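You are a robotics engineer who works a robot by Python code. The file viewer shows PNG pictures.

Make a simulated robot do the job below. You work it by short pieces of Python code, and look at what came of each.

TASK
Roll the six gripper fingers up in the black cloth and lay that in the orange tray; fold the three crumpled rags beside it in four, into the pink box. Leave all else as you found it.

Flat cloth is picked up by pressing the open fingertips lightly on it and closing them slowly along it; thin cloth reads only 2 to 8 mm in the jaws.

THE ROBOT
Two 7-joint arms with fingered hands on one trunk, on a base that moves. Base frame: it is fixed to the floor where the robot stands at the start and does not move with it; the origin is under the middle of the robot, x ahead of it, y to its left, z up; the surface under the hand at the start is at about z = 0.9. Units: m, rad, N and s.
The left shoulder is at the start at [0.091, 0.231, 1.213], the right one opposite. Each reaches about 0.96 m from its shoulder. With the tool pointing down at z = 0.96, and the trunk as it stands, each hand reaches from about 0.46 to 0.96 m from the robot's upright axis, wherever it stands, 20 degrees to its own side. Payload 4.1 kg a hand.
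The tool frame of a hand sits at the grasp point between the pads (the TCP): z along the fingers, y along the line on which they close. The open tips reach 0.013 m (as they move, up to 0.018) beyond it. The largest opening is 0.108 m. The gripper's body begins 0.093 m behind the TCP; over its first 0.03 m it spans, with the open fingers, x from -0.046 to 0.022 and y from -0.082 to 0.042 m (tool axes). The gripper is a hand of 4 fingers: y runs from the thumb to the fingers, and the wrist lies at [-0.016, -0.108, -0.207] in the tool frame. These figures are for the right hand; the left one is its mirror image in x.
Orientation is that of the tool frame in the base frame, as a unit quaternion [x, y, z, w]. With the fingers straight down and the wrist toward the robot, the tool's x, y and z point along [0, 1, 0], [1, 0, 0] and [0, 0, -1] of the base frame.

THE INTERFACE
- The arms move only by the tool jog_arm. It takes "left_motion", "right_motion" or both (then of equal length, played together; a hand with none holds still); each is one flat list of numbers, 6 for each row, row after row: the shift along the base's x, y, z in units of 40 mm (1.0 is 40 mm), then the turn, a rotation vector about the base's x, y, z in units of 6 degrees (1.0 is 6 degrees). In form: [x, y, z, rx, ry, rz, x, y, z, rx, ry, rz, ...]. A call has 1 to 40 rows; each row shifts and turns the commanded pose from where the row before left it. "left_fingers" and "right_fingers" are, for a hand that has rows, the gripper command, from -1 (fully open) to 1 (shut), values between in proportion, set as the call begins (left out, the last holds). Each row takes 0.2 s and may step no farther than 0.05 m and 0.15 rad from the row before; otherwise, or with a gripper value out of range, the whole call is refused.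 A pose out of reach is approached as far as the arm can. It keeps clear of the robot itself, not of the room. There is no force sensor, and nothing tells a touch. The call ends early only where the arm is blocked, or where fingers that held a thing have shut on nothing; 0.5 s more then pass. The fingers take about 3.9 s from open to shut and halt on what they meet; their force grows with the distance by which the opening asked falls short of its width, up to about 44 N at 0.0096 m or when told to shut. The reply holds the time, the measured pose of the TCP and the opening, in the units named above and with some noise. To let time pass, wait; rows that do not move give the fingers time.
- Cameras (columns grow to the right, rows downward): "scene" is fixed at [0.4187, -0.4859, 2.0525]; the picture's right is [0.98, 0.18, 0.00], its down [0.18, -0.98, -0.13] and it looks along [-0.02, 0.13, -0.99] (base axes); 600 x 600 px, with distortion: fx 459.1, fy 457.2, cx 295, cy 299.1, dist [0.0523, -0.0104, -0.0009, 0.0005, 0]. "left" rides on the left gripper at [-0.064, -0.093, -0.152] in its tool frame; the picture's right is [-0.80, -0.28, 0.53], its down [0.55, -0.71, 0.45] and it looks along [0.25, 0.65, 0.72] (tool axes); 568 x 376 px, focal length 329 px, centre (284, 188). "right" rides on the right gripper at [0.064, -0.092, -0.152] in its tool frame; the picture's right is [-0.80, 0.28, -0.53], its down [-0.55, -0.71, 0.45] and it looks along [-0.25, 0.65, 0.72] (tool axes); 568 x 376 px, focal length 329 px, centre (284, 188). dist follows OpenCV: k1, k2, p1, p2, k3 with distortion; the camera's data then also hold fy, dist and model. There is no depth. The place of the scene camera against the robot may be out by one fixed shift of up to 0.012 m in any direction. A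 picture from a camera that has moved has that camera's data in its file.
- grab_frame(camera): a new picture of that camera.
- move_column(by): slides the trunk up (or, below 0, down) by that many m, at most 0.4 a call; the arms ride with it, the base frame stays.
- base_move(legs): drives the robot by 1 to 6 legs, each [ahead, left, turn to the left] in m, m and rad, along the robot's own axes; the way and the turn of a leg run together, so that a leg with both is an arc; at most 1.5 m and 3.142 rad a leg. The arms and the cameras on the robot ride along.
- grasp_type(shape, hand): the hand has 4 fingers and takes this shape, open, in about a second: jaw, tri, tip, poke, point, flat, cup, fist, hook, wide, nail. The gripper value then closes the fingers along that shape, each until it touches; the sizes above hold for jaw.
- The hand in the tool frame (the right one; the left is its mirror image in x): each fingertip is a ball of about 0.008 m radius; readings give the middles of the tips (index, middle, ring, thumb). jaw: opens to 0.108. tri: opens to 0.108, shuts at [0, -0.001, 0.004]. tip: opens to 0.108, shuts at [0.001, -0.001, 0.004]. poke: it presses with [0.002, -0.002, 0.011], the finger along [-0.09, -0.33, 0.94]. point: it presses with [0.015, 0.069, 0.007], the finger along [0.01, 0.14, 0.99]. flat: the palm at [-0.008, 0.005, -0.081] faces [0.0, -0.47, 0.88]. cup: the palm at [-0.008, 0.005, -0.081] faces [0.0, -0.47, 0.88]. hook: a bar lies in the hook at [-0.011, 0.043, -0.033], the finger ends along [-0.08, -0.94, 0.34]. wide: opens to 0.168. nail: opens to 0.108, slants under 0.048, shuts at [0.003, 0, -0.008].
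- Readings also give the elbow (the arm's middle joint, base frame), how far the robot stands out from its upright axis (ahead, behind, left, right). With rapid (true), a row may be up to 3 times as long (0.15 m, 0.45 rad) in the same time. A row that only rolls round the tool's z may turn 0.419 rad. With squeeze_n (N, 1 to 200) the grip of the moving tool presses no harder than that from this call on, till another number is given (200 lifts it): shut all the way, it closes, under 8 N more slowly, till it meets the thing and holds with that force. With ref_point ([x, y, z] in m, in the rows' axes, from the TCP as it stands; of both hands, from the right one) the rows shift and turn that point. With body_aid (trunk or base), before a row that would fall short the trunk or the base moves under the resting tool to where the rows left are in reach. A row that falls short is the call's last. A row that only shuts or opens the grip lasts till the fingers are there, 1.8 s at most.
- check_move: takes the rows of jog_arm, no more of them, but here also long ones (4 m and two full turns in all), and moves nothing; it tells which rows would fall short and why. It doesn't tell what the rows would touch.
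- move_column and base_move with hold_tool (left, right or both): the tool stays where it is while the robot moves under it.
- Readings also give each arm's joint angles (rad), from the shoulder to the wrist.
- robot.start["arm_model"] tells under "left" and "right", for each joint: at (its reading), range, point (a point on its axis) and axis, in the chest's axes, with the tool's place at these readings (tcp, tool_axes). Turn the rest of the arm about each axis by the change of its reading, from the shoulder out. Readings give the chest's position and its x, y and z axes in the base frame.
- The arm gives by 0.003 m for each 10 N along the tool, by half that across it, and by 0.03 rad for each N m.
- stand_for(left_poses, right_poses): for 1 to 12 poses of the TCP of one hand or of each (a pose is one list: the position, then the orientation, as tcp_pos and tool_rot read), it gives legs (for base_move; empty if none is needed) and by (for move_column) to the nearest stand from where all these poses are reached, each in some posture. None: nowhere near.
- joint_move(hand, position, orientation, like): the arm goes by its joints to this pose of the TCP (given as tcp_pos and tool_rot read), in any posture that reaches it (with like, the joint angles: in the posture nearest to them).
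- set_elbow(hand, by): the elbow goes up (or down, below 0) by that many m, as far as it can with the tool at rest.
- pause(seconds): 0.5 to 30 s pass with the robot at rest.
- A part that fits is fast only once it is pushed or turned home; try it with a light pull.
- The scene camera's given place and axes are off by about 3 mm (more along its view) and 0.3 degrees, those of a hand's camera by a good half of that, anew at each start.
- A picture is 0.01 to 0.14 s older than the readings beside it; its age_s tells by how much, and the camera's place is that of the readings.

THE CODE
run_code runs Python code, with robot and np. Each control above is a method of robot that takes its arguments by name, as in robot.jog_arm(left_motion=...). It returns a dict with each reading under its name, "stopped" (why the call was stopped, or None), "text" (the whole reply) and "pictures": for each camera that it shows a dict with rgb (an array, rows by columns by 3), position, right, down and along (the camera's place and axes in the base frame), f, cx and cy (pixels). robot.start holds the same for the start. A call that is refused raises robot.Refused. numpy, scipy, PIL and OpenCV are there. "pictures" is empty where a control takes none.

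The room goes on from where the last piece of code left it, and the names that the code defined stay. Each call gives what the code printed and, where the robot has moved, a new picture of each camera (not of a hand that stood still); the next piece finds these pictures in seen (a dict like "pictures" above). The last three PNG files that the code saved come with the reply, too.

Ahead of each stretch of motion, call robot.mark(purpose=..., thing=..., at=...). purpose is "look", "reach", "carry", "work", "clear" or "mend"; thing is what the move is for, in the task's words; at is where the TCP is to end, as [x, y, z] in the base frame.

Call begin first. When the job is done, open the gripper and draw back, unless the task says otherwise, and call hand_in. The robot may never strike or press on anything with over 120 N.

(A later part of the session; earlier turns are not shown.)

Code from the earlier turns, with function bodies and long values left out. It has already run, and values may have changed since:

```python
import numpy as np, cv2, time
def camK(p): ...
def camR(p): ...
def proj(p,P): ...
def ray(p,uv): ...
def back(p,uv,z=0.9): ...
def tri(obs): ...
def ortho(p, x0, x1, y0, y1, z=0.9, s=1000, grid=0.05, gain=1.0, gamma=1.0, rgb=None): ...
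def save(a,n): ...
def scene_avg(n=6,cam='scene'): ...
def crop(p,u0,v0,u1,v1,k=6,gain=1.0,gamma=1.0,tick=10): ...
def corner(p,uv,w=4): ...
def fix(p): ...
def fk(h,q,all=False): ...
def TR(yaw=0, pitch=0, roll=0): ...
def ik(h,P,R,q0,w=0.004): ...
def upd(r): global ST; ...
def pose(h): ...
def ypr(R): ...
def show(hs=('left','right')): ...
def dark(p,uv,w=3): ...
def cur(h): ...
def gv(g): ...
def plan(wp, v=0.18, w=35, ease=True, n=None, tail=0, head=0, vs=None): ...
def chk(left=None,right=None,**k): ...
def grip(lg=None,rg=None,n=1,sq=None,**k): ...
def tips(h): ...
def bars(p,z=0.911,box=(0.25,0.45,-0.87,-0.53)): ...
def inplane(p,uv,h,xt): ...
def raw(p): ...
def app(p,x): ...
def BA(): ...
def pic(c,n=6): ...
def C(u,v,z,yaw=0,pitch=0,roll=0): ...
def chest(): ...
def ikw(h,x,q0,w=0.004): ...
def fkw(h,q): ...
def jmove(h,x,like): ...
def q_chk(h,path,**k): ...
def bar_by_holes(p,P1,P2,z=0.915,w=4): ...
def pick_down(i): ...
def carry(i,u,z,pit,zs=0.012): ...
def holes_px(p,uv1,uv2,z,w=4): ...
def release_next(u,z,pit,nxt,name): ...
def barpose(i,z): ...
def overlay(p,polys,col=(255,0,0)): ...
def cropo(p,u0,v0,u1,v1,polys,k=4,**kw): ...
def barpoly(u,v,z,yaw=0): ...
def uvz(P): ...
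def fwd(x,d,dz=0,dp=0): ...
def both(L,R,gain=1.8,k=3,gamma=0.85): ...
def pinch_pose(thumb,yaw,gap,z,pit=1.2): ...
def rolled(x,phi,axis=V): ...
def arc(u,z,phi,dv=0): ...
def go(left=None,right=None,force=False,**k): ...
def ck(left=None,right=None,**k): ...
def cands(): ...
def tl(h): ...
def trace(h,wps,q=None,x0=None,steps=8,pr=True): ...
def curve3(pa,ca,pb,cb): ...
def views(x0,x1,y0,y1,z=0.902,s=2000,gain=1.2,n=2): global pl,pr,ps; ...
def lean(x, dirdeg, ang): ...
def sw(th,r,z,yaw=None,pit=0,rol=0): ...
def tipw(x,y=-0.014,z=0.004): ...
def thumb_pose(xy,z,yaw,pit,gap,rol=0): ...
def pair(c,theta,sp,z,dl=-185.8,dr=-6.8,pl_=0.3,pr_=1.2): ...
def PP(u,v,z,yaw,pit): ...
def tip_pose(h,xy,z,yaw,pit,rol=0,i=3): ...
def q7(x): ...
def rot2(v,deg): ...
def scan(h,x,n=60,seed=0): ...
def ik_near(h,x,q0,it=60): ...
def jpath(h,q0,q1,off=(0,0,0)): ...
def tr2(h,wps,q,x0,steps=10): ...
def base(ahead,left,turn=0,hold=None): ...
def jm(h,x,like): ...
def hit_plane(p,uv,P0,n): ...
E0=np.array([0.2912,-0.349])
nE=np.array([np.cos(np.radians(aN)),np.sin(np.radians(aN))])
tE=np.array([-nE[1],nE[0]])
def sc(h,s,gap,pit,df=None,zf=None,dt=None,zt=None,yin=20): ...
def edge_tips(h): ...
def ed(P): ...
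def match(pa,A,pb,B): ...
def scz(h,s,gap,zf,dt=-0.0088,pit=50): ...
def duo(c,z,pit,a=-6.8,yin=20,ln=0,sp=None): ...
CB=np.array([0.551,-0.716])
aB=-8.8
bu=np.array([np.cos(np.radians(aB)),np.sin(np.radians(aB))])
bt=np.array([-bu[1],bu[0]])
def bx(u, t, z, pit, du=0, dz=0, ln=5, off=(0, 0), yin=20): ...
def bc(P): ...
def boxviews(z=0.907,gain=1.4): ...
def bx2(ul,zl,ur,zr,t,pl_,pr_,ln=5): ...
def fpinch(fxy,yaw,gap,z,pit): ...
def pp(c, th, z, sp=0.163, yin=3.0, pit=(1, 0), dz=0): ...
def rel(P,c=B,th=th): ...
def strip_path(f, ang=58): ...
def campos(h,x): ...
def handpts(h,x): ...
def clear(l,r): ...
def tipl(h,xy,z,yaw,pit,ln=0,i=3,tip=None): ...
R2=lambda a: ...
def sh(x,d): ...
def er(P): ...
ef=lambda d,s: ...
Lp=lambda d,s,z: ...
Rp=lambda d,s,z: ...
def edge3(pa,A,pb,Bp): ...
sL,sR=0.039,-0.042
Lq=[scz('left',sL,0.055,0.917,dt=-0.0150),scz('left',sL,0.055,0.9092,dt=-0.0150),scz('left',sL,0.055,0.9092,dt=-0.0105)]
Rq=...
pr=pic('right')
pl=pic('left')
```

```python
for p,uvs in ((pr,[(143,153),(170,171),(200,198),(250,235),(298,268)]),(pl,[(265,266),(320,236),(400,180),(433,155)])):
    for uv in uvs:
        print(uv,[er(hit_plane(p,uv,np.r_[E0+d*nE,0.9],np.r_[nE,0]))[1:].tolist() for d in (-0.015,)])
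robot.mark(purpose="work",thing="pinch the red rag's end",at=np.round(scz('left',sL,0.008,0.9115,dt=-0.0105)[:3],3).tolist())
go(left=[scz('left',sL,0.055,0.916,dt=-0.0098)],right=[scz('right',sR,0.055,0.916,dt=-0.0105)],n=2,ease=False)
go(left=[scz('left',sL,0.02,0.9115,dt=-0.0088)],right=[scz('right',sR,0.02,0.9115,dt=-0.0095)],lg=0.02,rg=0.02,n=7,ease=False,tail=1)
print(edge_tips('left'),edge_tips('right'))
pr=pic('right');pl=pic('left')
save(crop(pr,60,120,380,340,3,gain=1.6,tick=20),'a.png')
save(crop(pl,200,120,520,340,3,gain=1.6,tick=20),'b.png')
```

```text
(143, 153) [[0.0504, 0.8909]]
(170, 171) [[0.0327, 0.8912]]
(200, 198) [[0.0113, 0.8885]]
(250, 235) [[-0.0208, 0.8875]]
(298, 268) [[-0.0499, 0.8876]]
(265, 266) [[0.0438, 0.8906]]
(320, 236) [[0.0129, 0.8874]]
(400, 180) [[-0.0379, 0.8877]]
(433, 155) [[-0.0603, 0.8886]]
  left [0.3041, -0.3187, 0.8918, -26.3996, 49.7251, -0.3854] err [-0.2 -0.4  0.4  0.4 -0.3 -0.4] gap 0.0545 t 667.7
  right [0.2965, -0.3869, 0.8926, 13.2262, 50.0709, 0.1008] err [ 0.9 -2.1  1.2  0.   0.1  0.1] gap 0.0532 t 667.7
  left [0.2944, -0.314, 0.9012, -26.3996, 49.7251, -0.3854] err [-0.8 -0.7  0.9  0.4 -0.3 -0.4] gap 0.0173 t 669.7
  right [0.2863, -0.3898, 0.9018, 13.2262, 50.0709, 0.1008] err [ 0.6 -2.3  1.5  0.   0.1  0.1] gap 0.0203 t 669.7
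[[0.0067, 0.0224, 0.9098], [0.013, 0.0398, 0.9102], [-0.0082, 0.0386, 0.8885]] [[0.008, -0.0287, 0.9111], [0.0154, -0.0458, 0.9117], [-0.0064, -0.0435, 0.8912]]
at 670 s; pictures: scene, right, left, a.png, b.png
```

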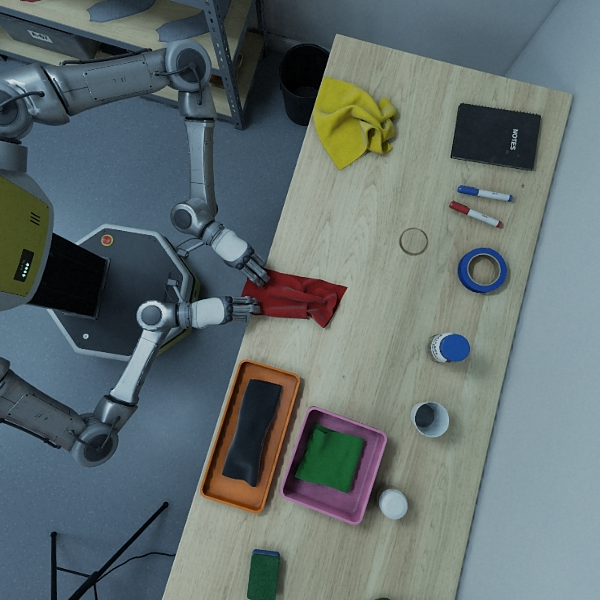

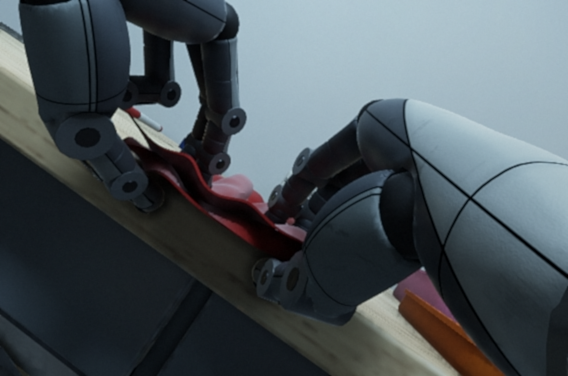

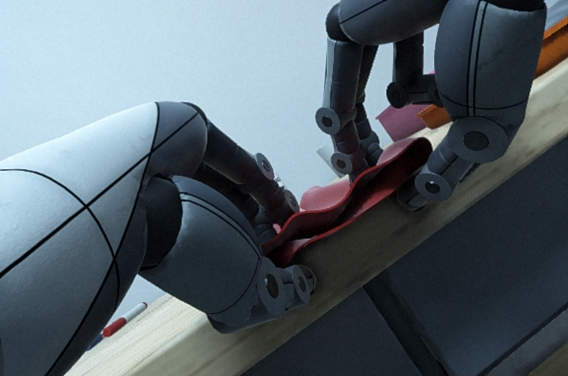

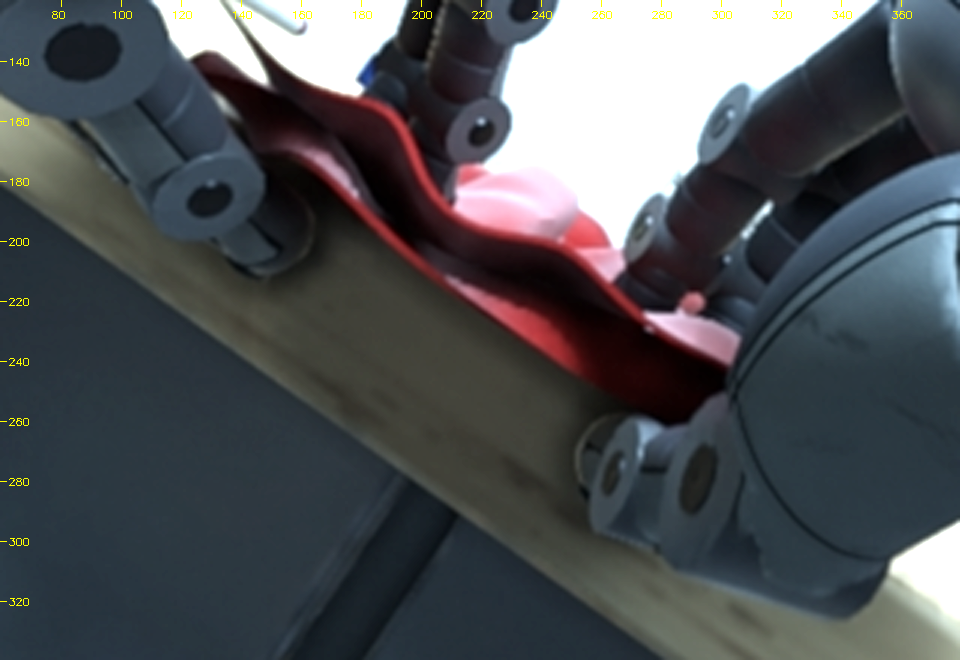

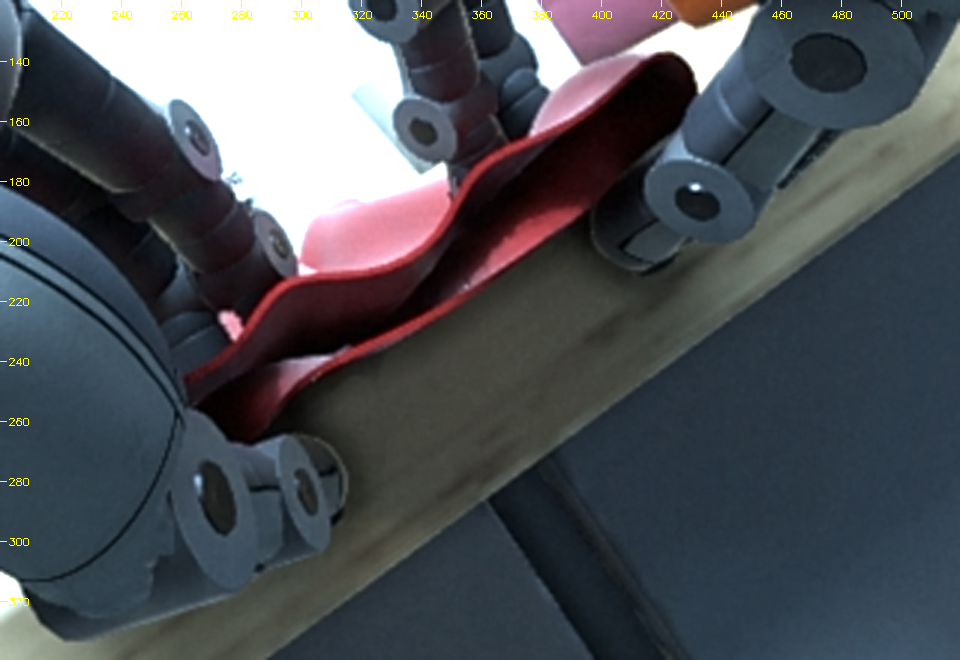

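```python
go(left=[scz('left',sL,0.004,0.9118,dt=-0.0105)],right=[scz('right',sR,0.004,0.9118,dt=-0.0112)],lg=0,rg=0,sq=15,n=5,ease=False,tail=2)
print(edge_tips('left'),edge_tips('right'));print(tl('left'),tl('right'))
pr=pic('right');pl=pic('left')
save(crop(pr,60,120,380,340,3,gain=1.6,tick=20),'a.png')
save(crop(pl,200,120,520,340,3,gain=1.6,tick=20),'b.png')
print(np.linalg.norm(cur('left')[:3]-cur('right')[:3]))
```

```text
left [0.2878, -0.3118, 0.9079, -26.4731, 49.6958, -0.459] err [-1.1 -1.   1.2  0.3 -0.3 -0.5] gap 0.0062 t 671.6
  right [0.2798, -0.3906, 0.9083, 13.2262, 50.0709, 0.1008] err [ 0.8 -2.1  1.6  0.   0.1  0.1] gap 0.0092 t 671.6
[[-0.0043, 0.0249, 0.9111], [0.0026, 0.0437, 0.9115], [-0.0113, 0.0366, 0.9005]] [[-0.0001, -0.0307, 0.9135], [0.0051, -0.0493, 0.9138], [-0.0101, -0.0428, 0.902]]
[[-0.0098, 0.0071, 0.0035], [0.0103, 0.0075, 0.0032], [0.027, -0.0049, -0.0712], [-0.0011, -0.0078, 0.0023]] [[0.0091, 0.0104, 0.0044], [-0.0102, 0.0097, 0.003], [-0.0281, -0.0042, -0.0702], [0.0011, -0.0071, 0.0013]]
0.07920606037419105
at 672 s; pictures: scene, right, left, a.png, b.png
```

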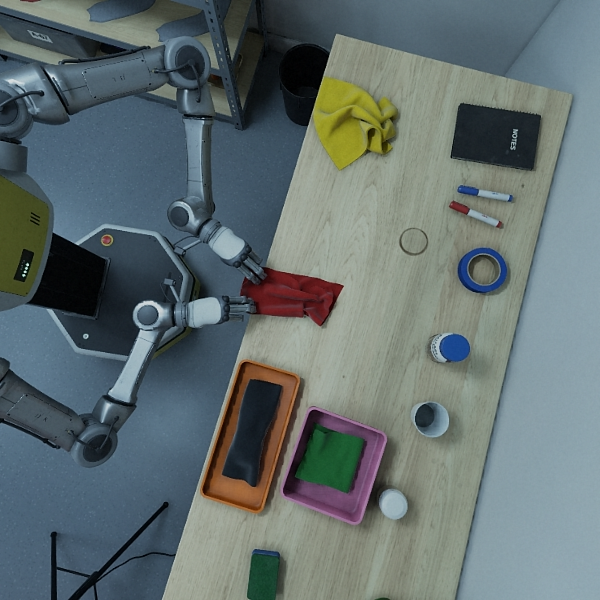

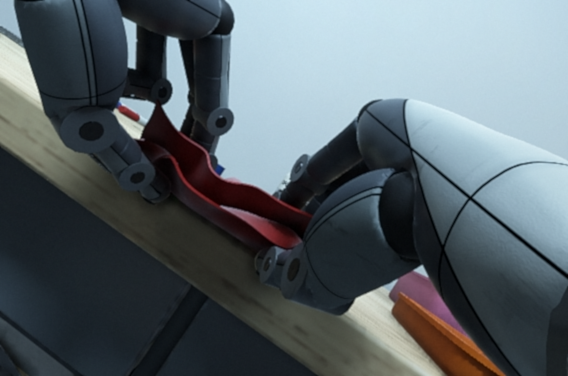

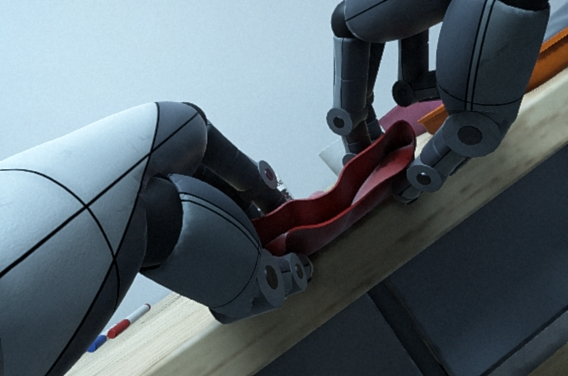

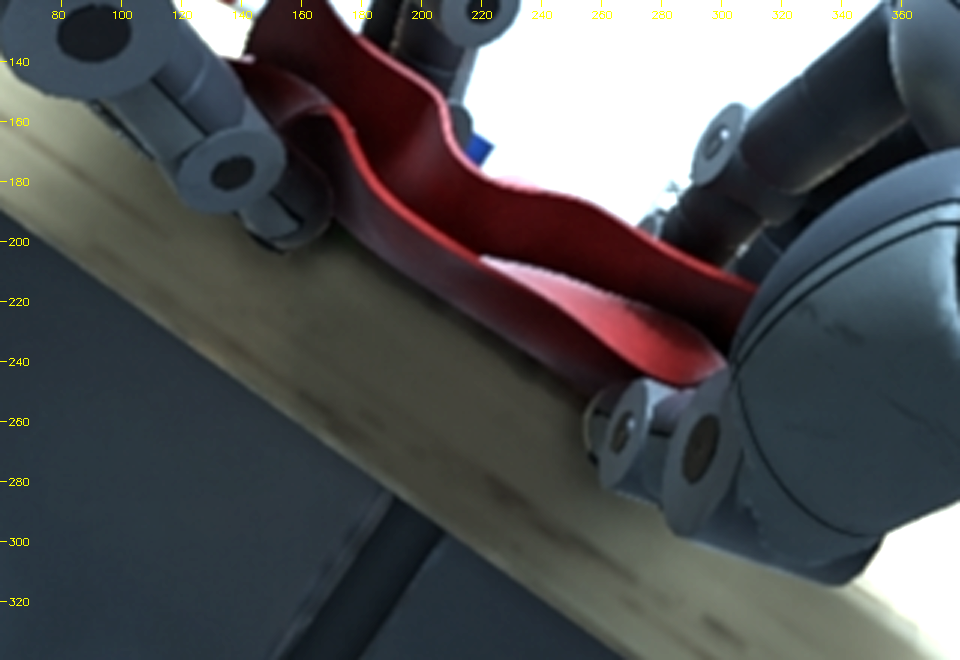

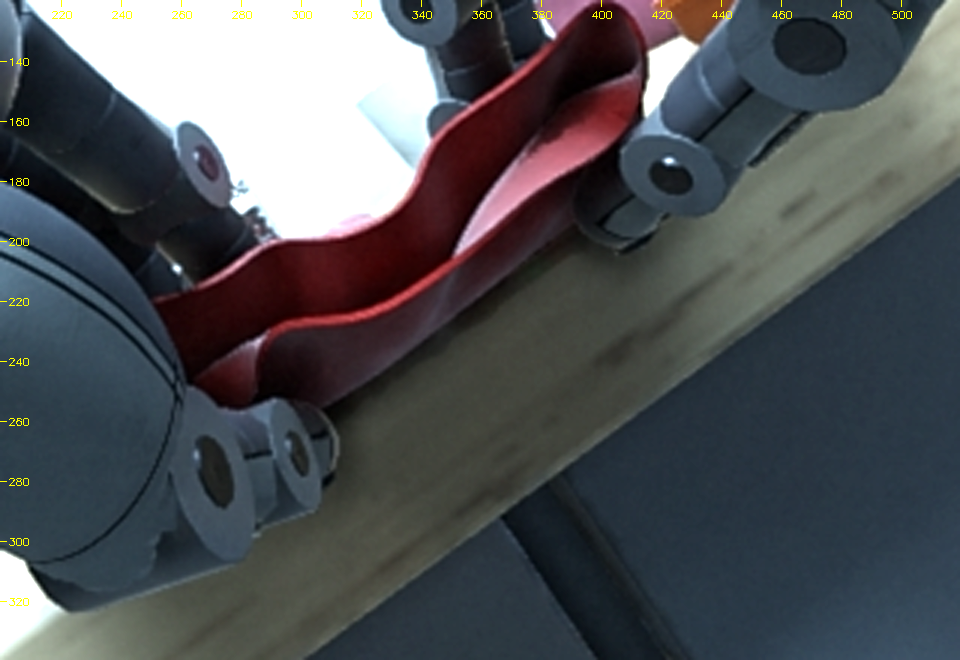

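```python
SP=0.0795
c0=(cur('left')[:2]+cur('right')[:2])/2; print(c0)
W=[duo(c0+0.002*nE,0.94,48,ln=2),duo(c0+0.02*nE,1.0,40,ln=5),duo(c0+0.05*nE,1.08,28,ln=8),duo(c0+0.085*nE,1.19,18,ln=8)]
print([clear(*w) for w in W])
robot.mark(purpose="carry",thing="red rag to the pink box",at=np.round(W[-1][0][:3],3).tolist())
go(left=[w[0] for w in W],right=[w[1] for w in W],vs=[0.05,0.09,0.11,0.11])
print(tl('left'),tl('right'))
pr=pic('right');pl=pic('left');ps=pic('scene')
save(crop(pr,0,100,380,376,3,gain=1.4,tick=20),'a.png')
save(crop(pl,200,100,568,376,3,gain=1.4,tick=20),'b.png')
```

```text
[ 0.2838 -0.3512]
[(np.float64(0.059), 2, 2), (np.float64(0.059), 2, 2), (np.float64(0.056), 2, 2), (np.float64(0.047), 2, 2)]
  left [0.3729, -0.3236, 1.191, -24.4246, 20.5324, -8.0791] err [-0.  -1.8  1.  -0.3 -0.  -0. ] gap 0.0003 t 675.5
  right [0.3651, -0.4025, 1.1927, 10.1678, 20.9284, 8.5511] err [ 1.6 -1.8  2.7 -0.4  0.4  0.5] gap 0.0041 t 675.5
[[-0.0085, 0.0065, 0.0052], [0.0102, 0.0057, 0.0043], [0.027, -0.0049, -0.0712], [-0.0011, -0.0078, 0.0023]] [[0.0097, 0.0084, 0.0044], [-0.0102, 0.0062, 0.0027], [-0.0281, -0.0042, -0.0702], [0.0017, -0.0062, 0.0018]]
at 676 s; pictures: scene, right, left, a.png, b.png
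```

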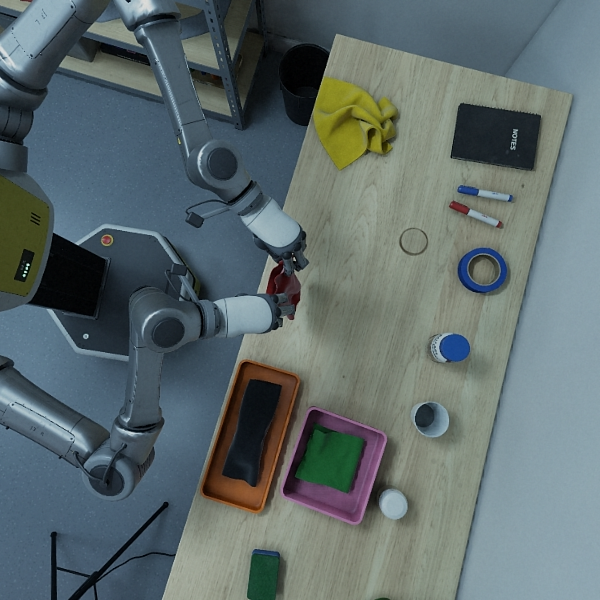

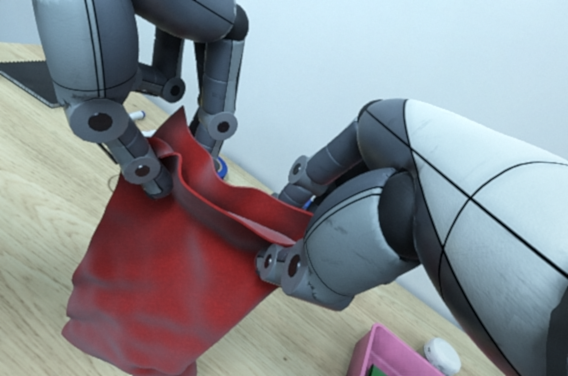

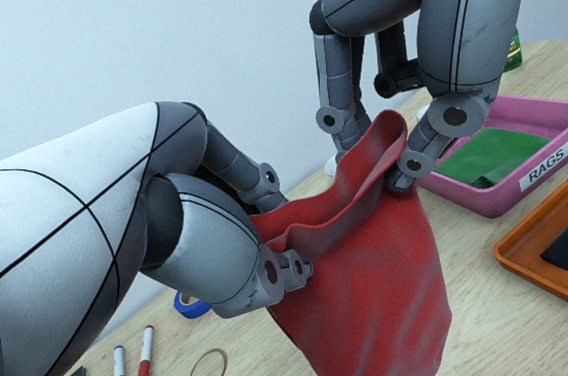

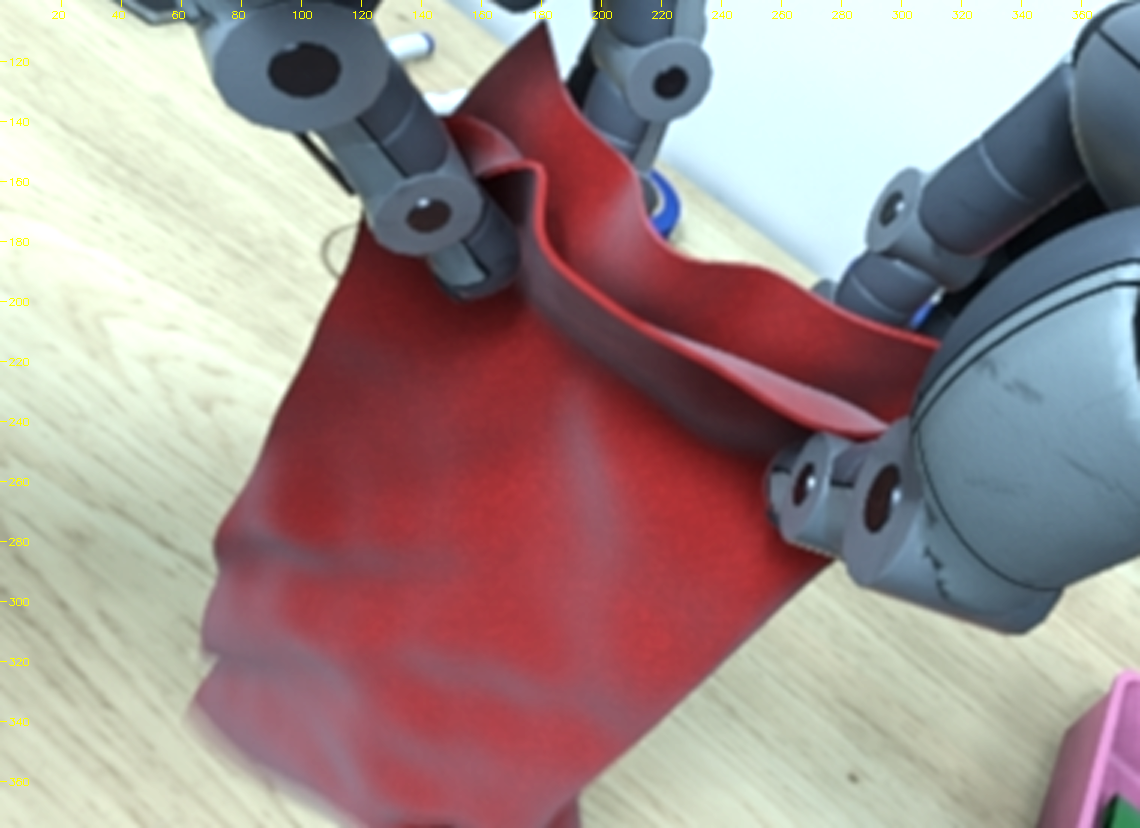

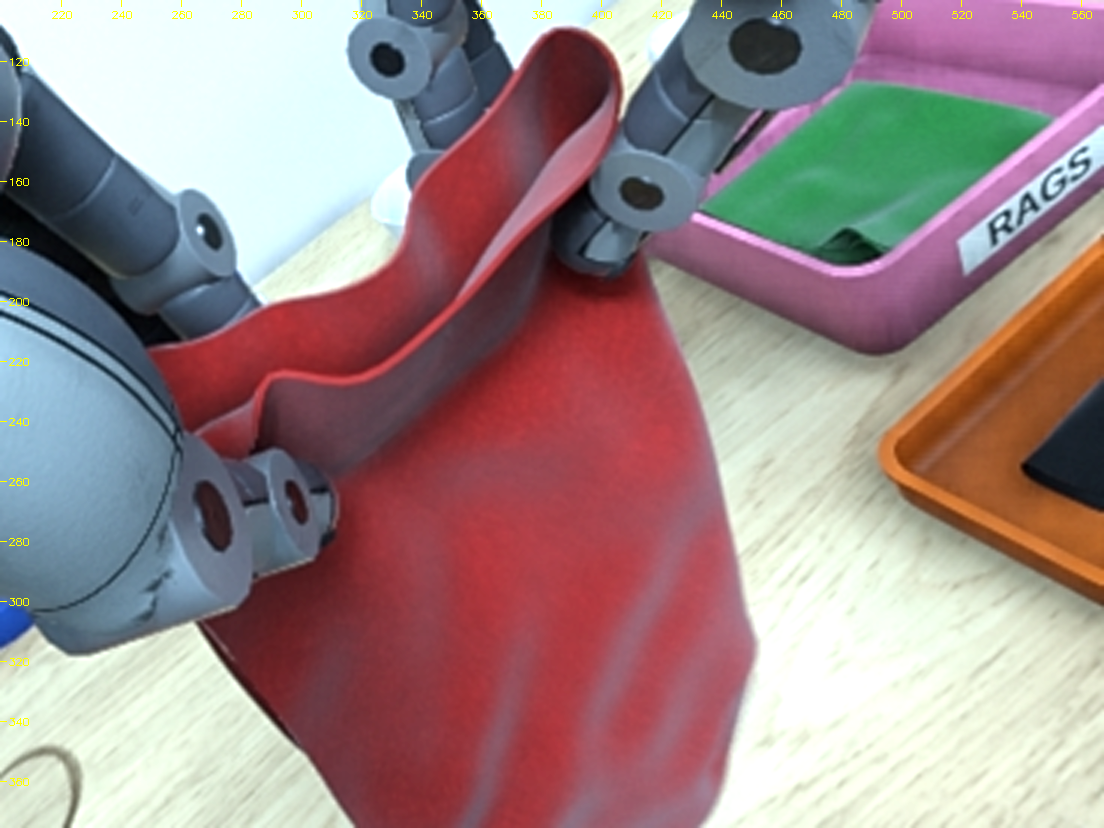

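```python
pr=pic('right');pl=pic('left');ps=pic('scene')
save(crop(pr,0,100,380,376,3,gain=1.4,tick=20),'a.png')
save(crop(pl,200,100,568,376,3,gain=1.4,tick=20),'b.png')
save(crop(ps,240,240,330,345,9,gain=1.8,tick=10),'c.png')
```

```text
at 678 s; pictures: a.png, b.png, c.png
```

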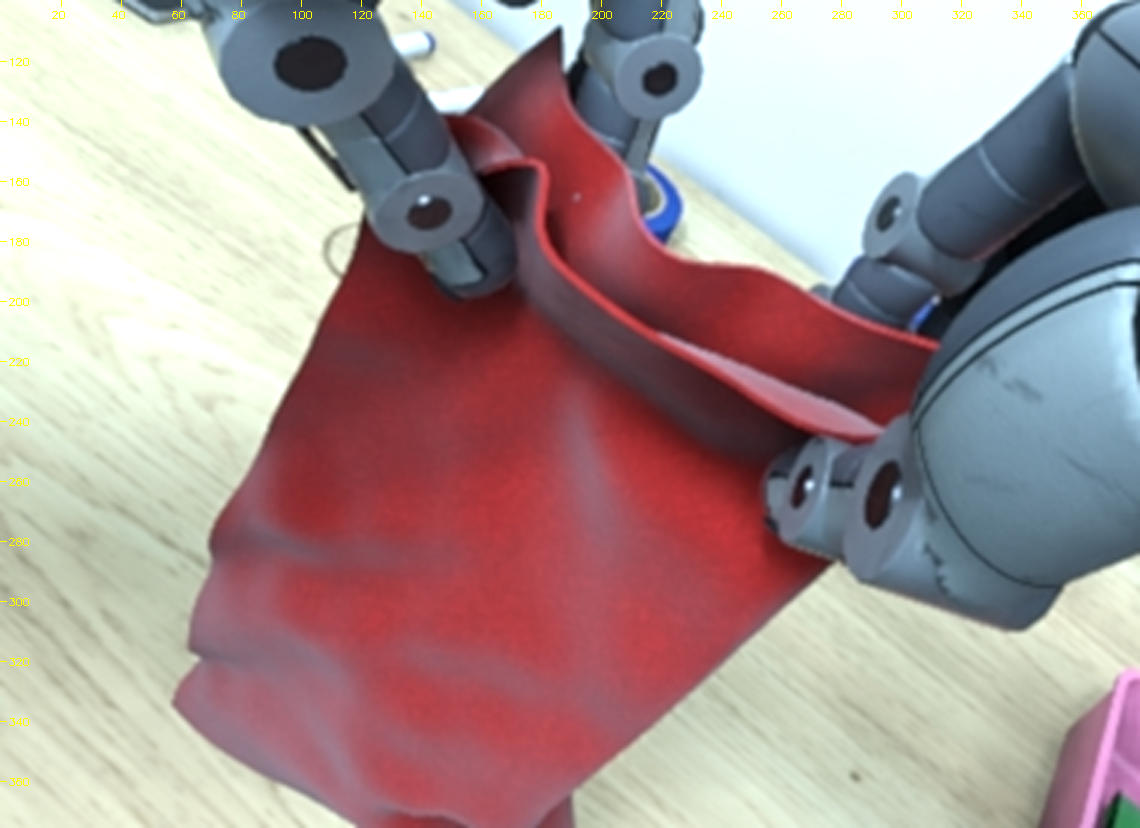

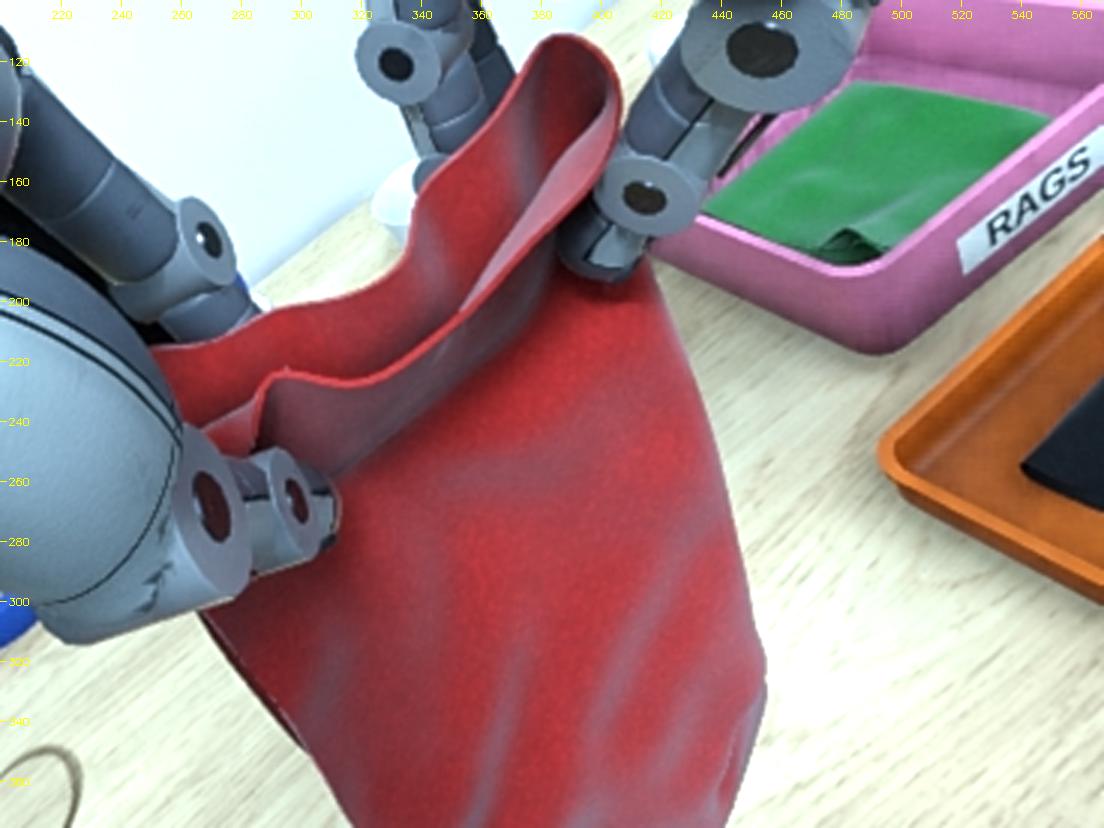

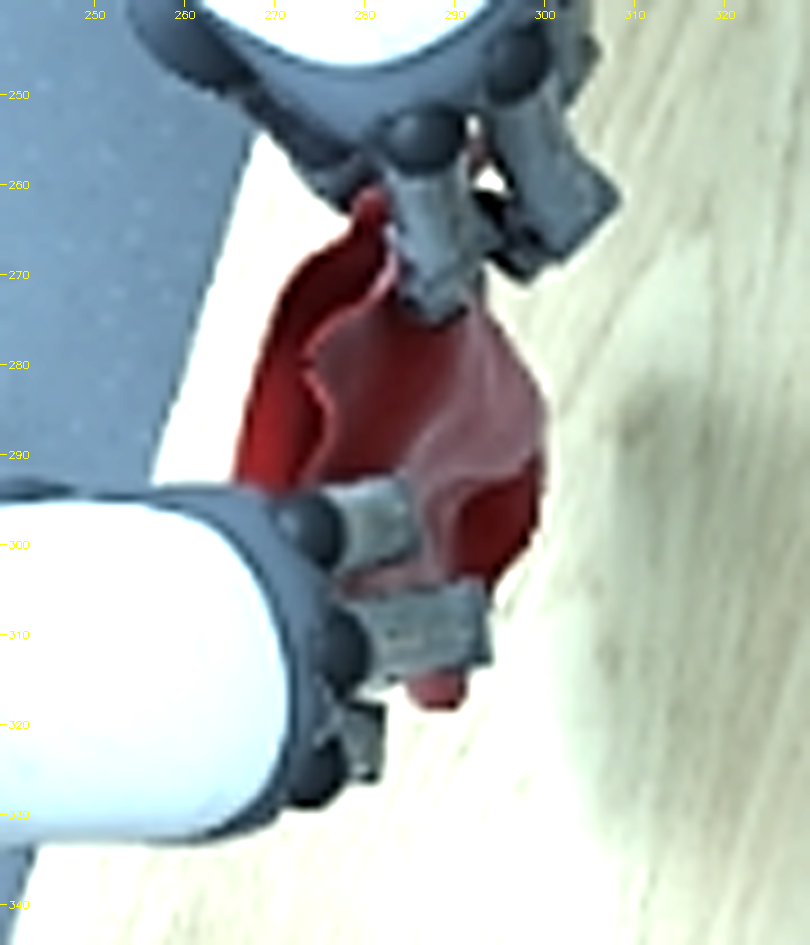

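```python
cm=(cur('left')[:3]+cur('right')[:3])/2
def hr(P): P=np.array(P).ravel(); return np.round([(P[:2]-cm[:2])@nE,(P[:2]-cm[:2])@tE,P[2]-cm[2]],3)
for p,uvs in ((pr,[(120,175),(95,230),(70,280),(58,334),(115,372),(275,290),(230,330),(190,366)]),(pl,[(415,190),(435,245),(455,325),(442,374),(270,308),(315,374)])):
    for uv in uvs:
        print(uv,[hr(hit_plane(p,uv,np.r_[cm[:2]+d*nE,1],np.r_[nE,0])).tolist() for d in (-0.01,0.01)])
```

```text
(120, 175) [[-0.01, 0.065, -0.019], [0.01, 0.081, -0.038]]
(95, 230) [[-0.01, 0.07, -0.073], [0.01, 0.087, -0.1]]
(70, 280) [[-0.01, 0.079, -0.137], [0.01, 0.096, -0.173]]
(58, 334) [[-0.01, 0.075, -0.212], [0.01, 0.092, -0.258]]
(115, 372) [[-0.01, 0.012, -0.195], [0.01, 0.02, -0.239]]
(275, 290) [[-0.01, -0.051, -0.014], [0.01, -0.052, -0.032]]
(230, 330) [[-0.01, -0.044, -0.063], [0.01, -0.044, -0.089]]
(190, 366) [[-0.01, -0.036, -0.119], [0.01, -0.035, -0.153]]
(415, 190) [[-0.01, -0.042, -0.016], [0.01, -0.054, -0.034]]
(435, 245) [[-0.01, -0.041, -0.064], [0.01, -0.052, -0.09]]
(455, 325) [[-0.01, -0.03, -0.15], [0.01, -0.041, -0.188]]
(442, 374) [[-0.01, -0.002, -0.191], [0.01, -0.008, -0.235]]
(270, 308) [[-0.01, 0.066, -0.016], [0.01, 0.07, -0.034]]
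(315, 374) [[-0.01, 0.073, -0.084], [0.01, 0.077, -0.112]]
at 678 s; pictures: none, as the robot has not moved
```

```python
print(aB,CB,bu,bt)
tgt=bx(-0.135,-0.012,1.21,18,dz=-0.004,ln=8)
d=np.array([0.11,-0.34])
l=tgt[0].copy();r=tgt[1].copy();l[:2]-=d;r[:2]-=d
print(l,r,clear(l,r))
robot.mark(purpose="carry",thing="red rag to the pink box",at=np.round(tgt[0][:3],3).tolist())
go(left=[l],right=[r],v=0.08)
dd=rot2(d,-np.degrees(0.018)); base(dd[0],dd[1])
print(bc(cur('left')[:3]),bc(cur('right')[:3]))
pr=pic('right');pl=pic('left');ps=pic('scene')
```

```text
-8.8 [ 0.551 -0.716] [ 0.9882 -0.153 ] [0.153  0.9882]
[  0.3118  -0.328    1.208  -26.1439  20.5656  -8.0294] [ 0.2997 -0.4064  1.212   8.5439 20.5656  8.0294] (np.float64(0.047), 2, 2)
  left [0.3114, -0.329, 1.2088, -26.2484, 20.4391, -7.8853] err [-0.4 -1.   0.8 -0.1 -0.1  0.1] gap 0.0 t 680.1
  right [0.3017, -0.4081, 1.2127, 8.365, 20.8473, 8.466] err [ 2.  -1.7  0.7 -0.2  0.3  0.4] gap 0.0014 t 680.1
left [0.4255, -0.6654, 1.2089] [-25.9  20.5  -8.1] gap 0.0 q [2.161, 1.11, -1.958, 2.161, 0.817, -0.534, 1.674] elb [0.113, -0.263, 1.438]
right [0.4161, -0.745, 1.2131] [ 8.6 20.8  8.4] gap 0.0 q [1.258, 0.749, -0.681, 2.258, 0.738, -1.737, 1.297] elb [0.238, -1.093, 1.164]
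t 683.1 stopped None base [-0.2053, -0.7062, 0.031] chest [-0.202, -0.7024, 1.1873]
[[-0.1318  0.0308  1.2089]] [[-0.1289 -0.0493  1.2131]]
at 683 s; pictures: scene, right, left
```

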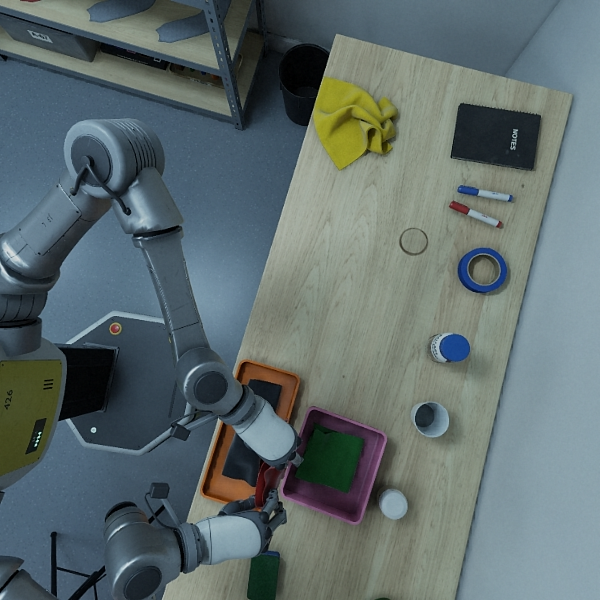

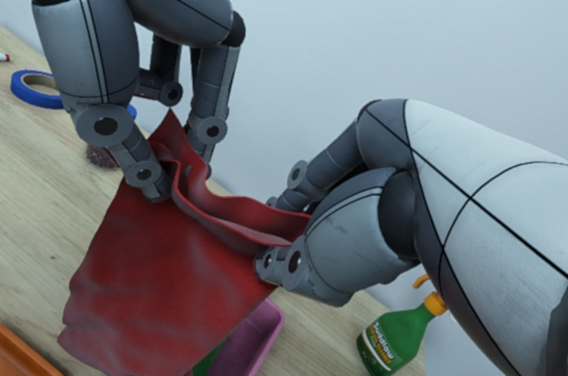

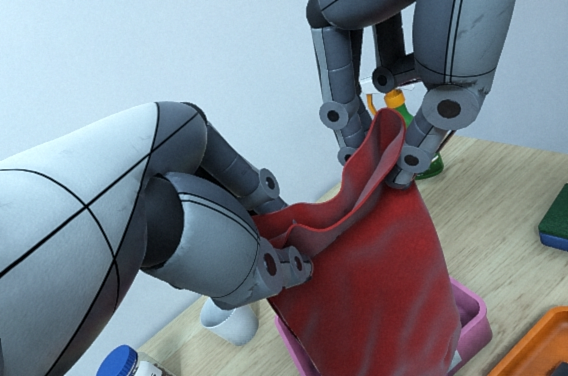

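```python
print(tl('left'),tl('right'))
pr=pic('right');pl=pic('left');ps=pic('scene')
save(crop(pr,0,80,380,376,3,gain=1.4,tick=20),'a.png')
save(crop(pl,200,80,568,376,3,gain=1.4,tick=20),'b.png')
```

```text
[[-0.0099, 0.0063, 0.0055], [0.0102, 0.0043, 0.0037], [0.027, -0.0049, -0.0712], [-0.0014, -0.0073, 0.0028]] [[0.01, 0.0085, 0.0046], [-0.0106, 0.0073, 0.0035], [-0.0281, -0.0042, -0.0702], [0.0007, -0.0069, 0.0032]]
at 683 s; pictures: a.png, b.png
```

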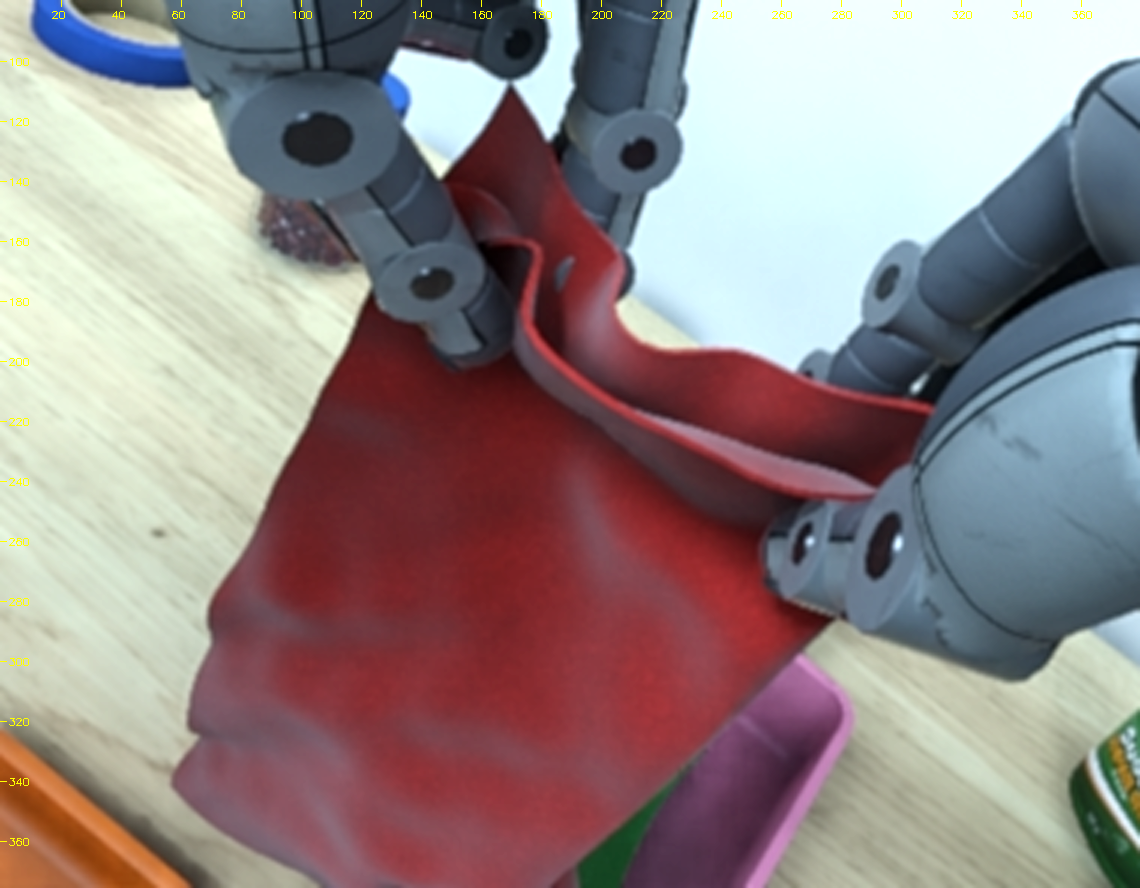

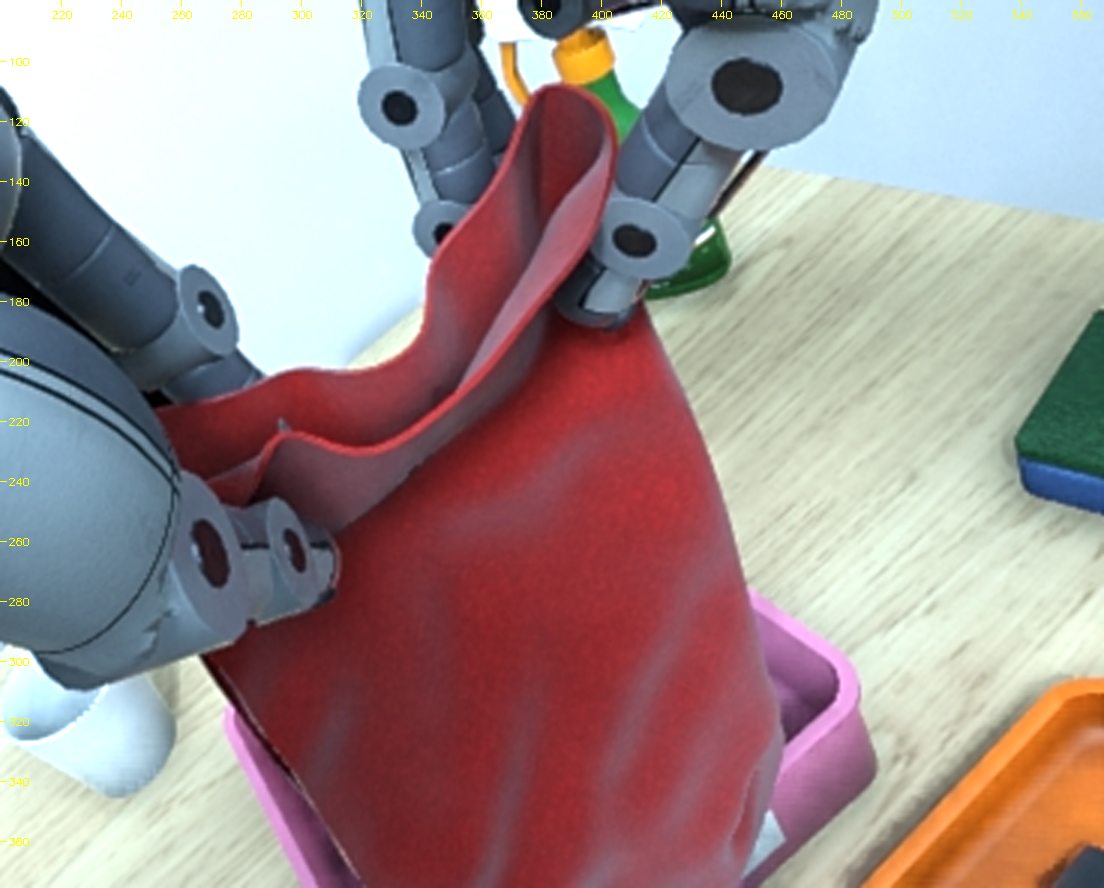

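```python
T0=-0.012
P=[(-0.145,1.185),(-0.152,1.15),(-0.095,1.12),(-0.035,1.092),(0.012,1.06)]
W=[bx(u,T0,z,18,dz=-0.004,ln=8) for u,z in P]
robot.mark(purpose="carry",thing="red rag into the pink box, folding it in four",at=np.round(W[-1][0][:3],3).tolist())
go(left=[w[0] for w in W],right=[w[1] for w in W],v=0.08)
pr=pic('right');pl=pic('left');ps=pic('scene')
save(crop(pr,0,80,420,376,2.5,gain=1.4,tick=20) if False else crop(pr,0,80,400,376,3,gain=1.4,tick=20),'a.png')
save(crop(pl,170,80,568,376,3,gain=1.4,tick=20),'b.png')
save(ortho(ps,0.38,0.70,-0.87,-0.57,z=0.94,s=2400,gain=1.6),'c.png')
```

```text
left [0.5666, -0.6925, 1.0586, -26.4002, 20.3827, -7.954] err [-0.5 -2.   0.6 -0.3 -0.2  0.1] gap 0.0 t 687.4
  right [0.5563, -0.771, 1.0624, 8.614, 20.8022, 8.513] err [ 1.4 -2.1  0.4  0.1  0.2  0.5] gap 0.0 t 687.4
at 688 s; pictures: scene, right, left, a.png, b.png, c.png
```

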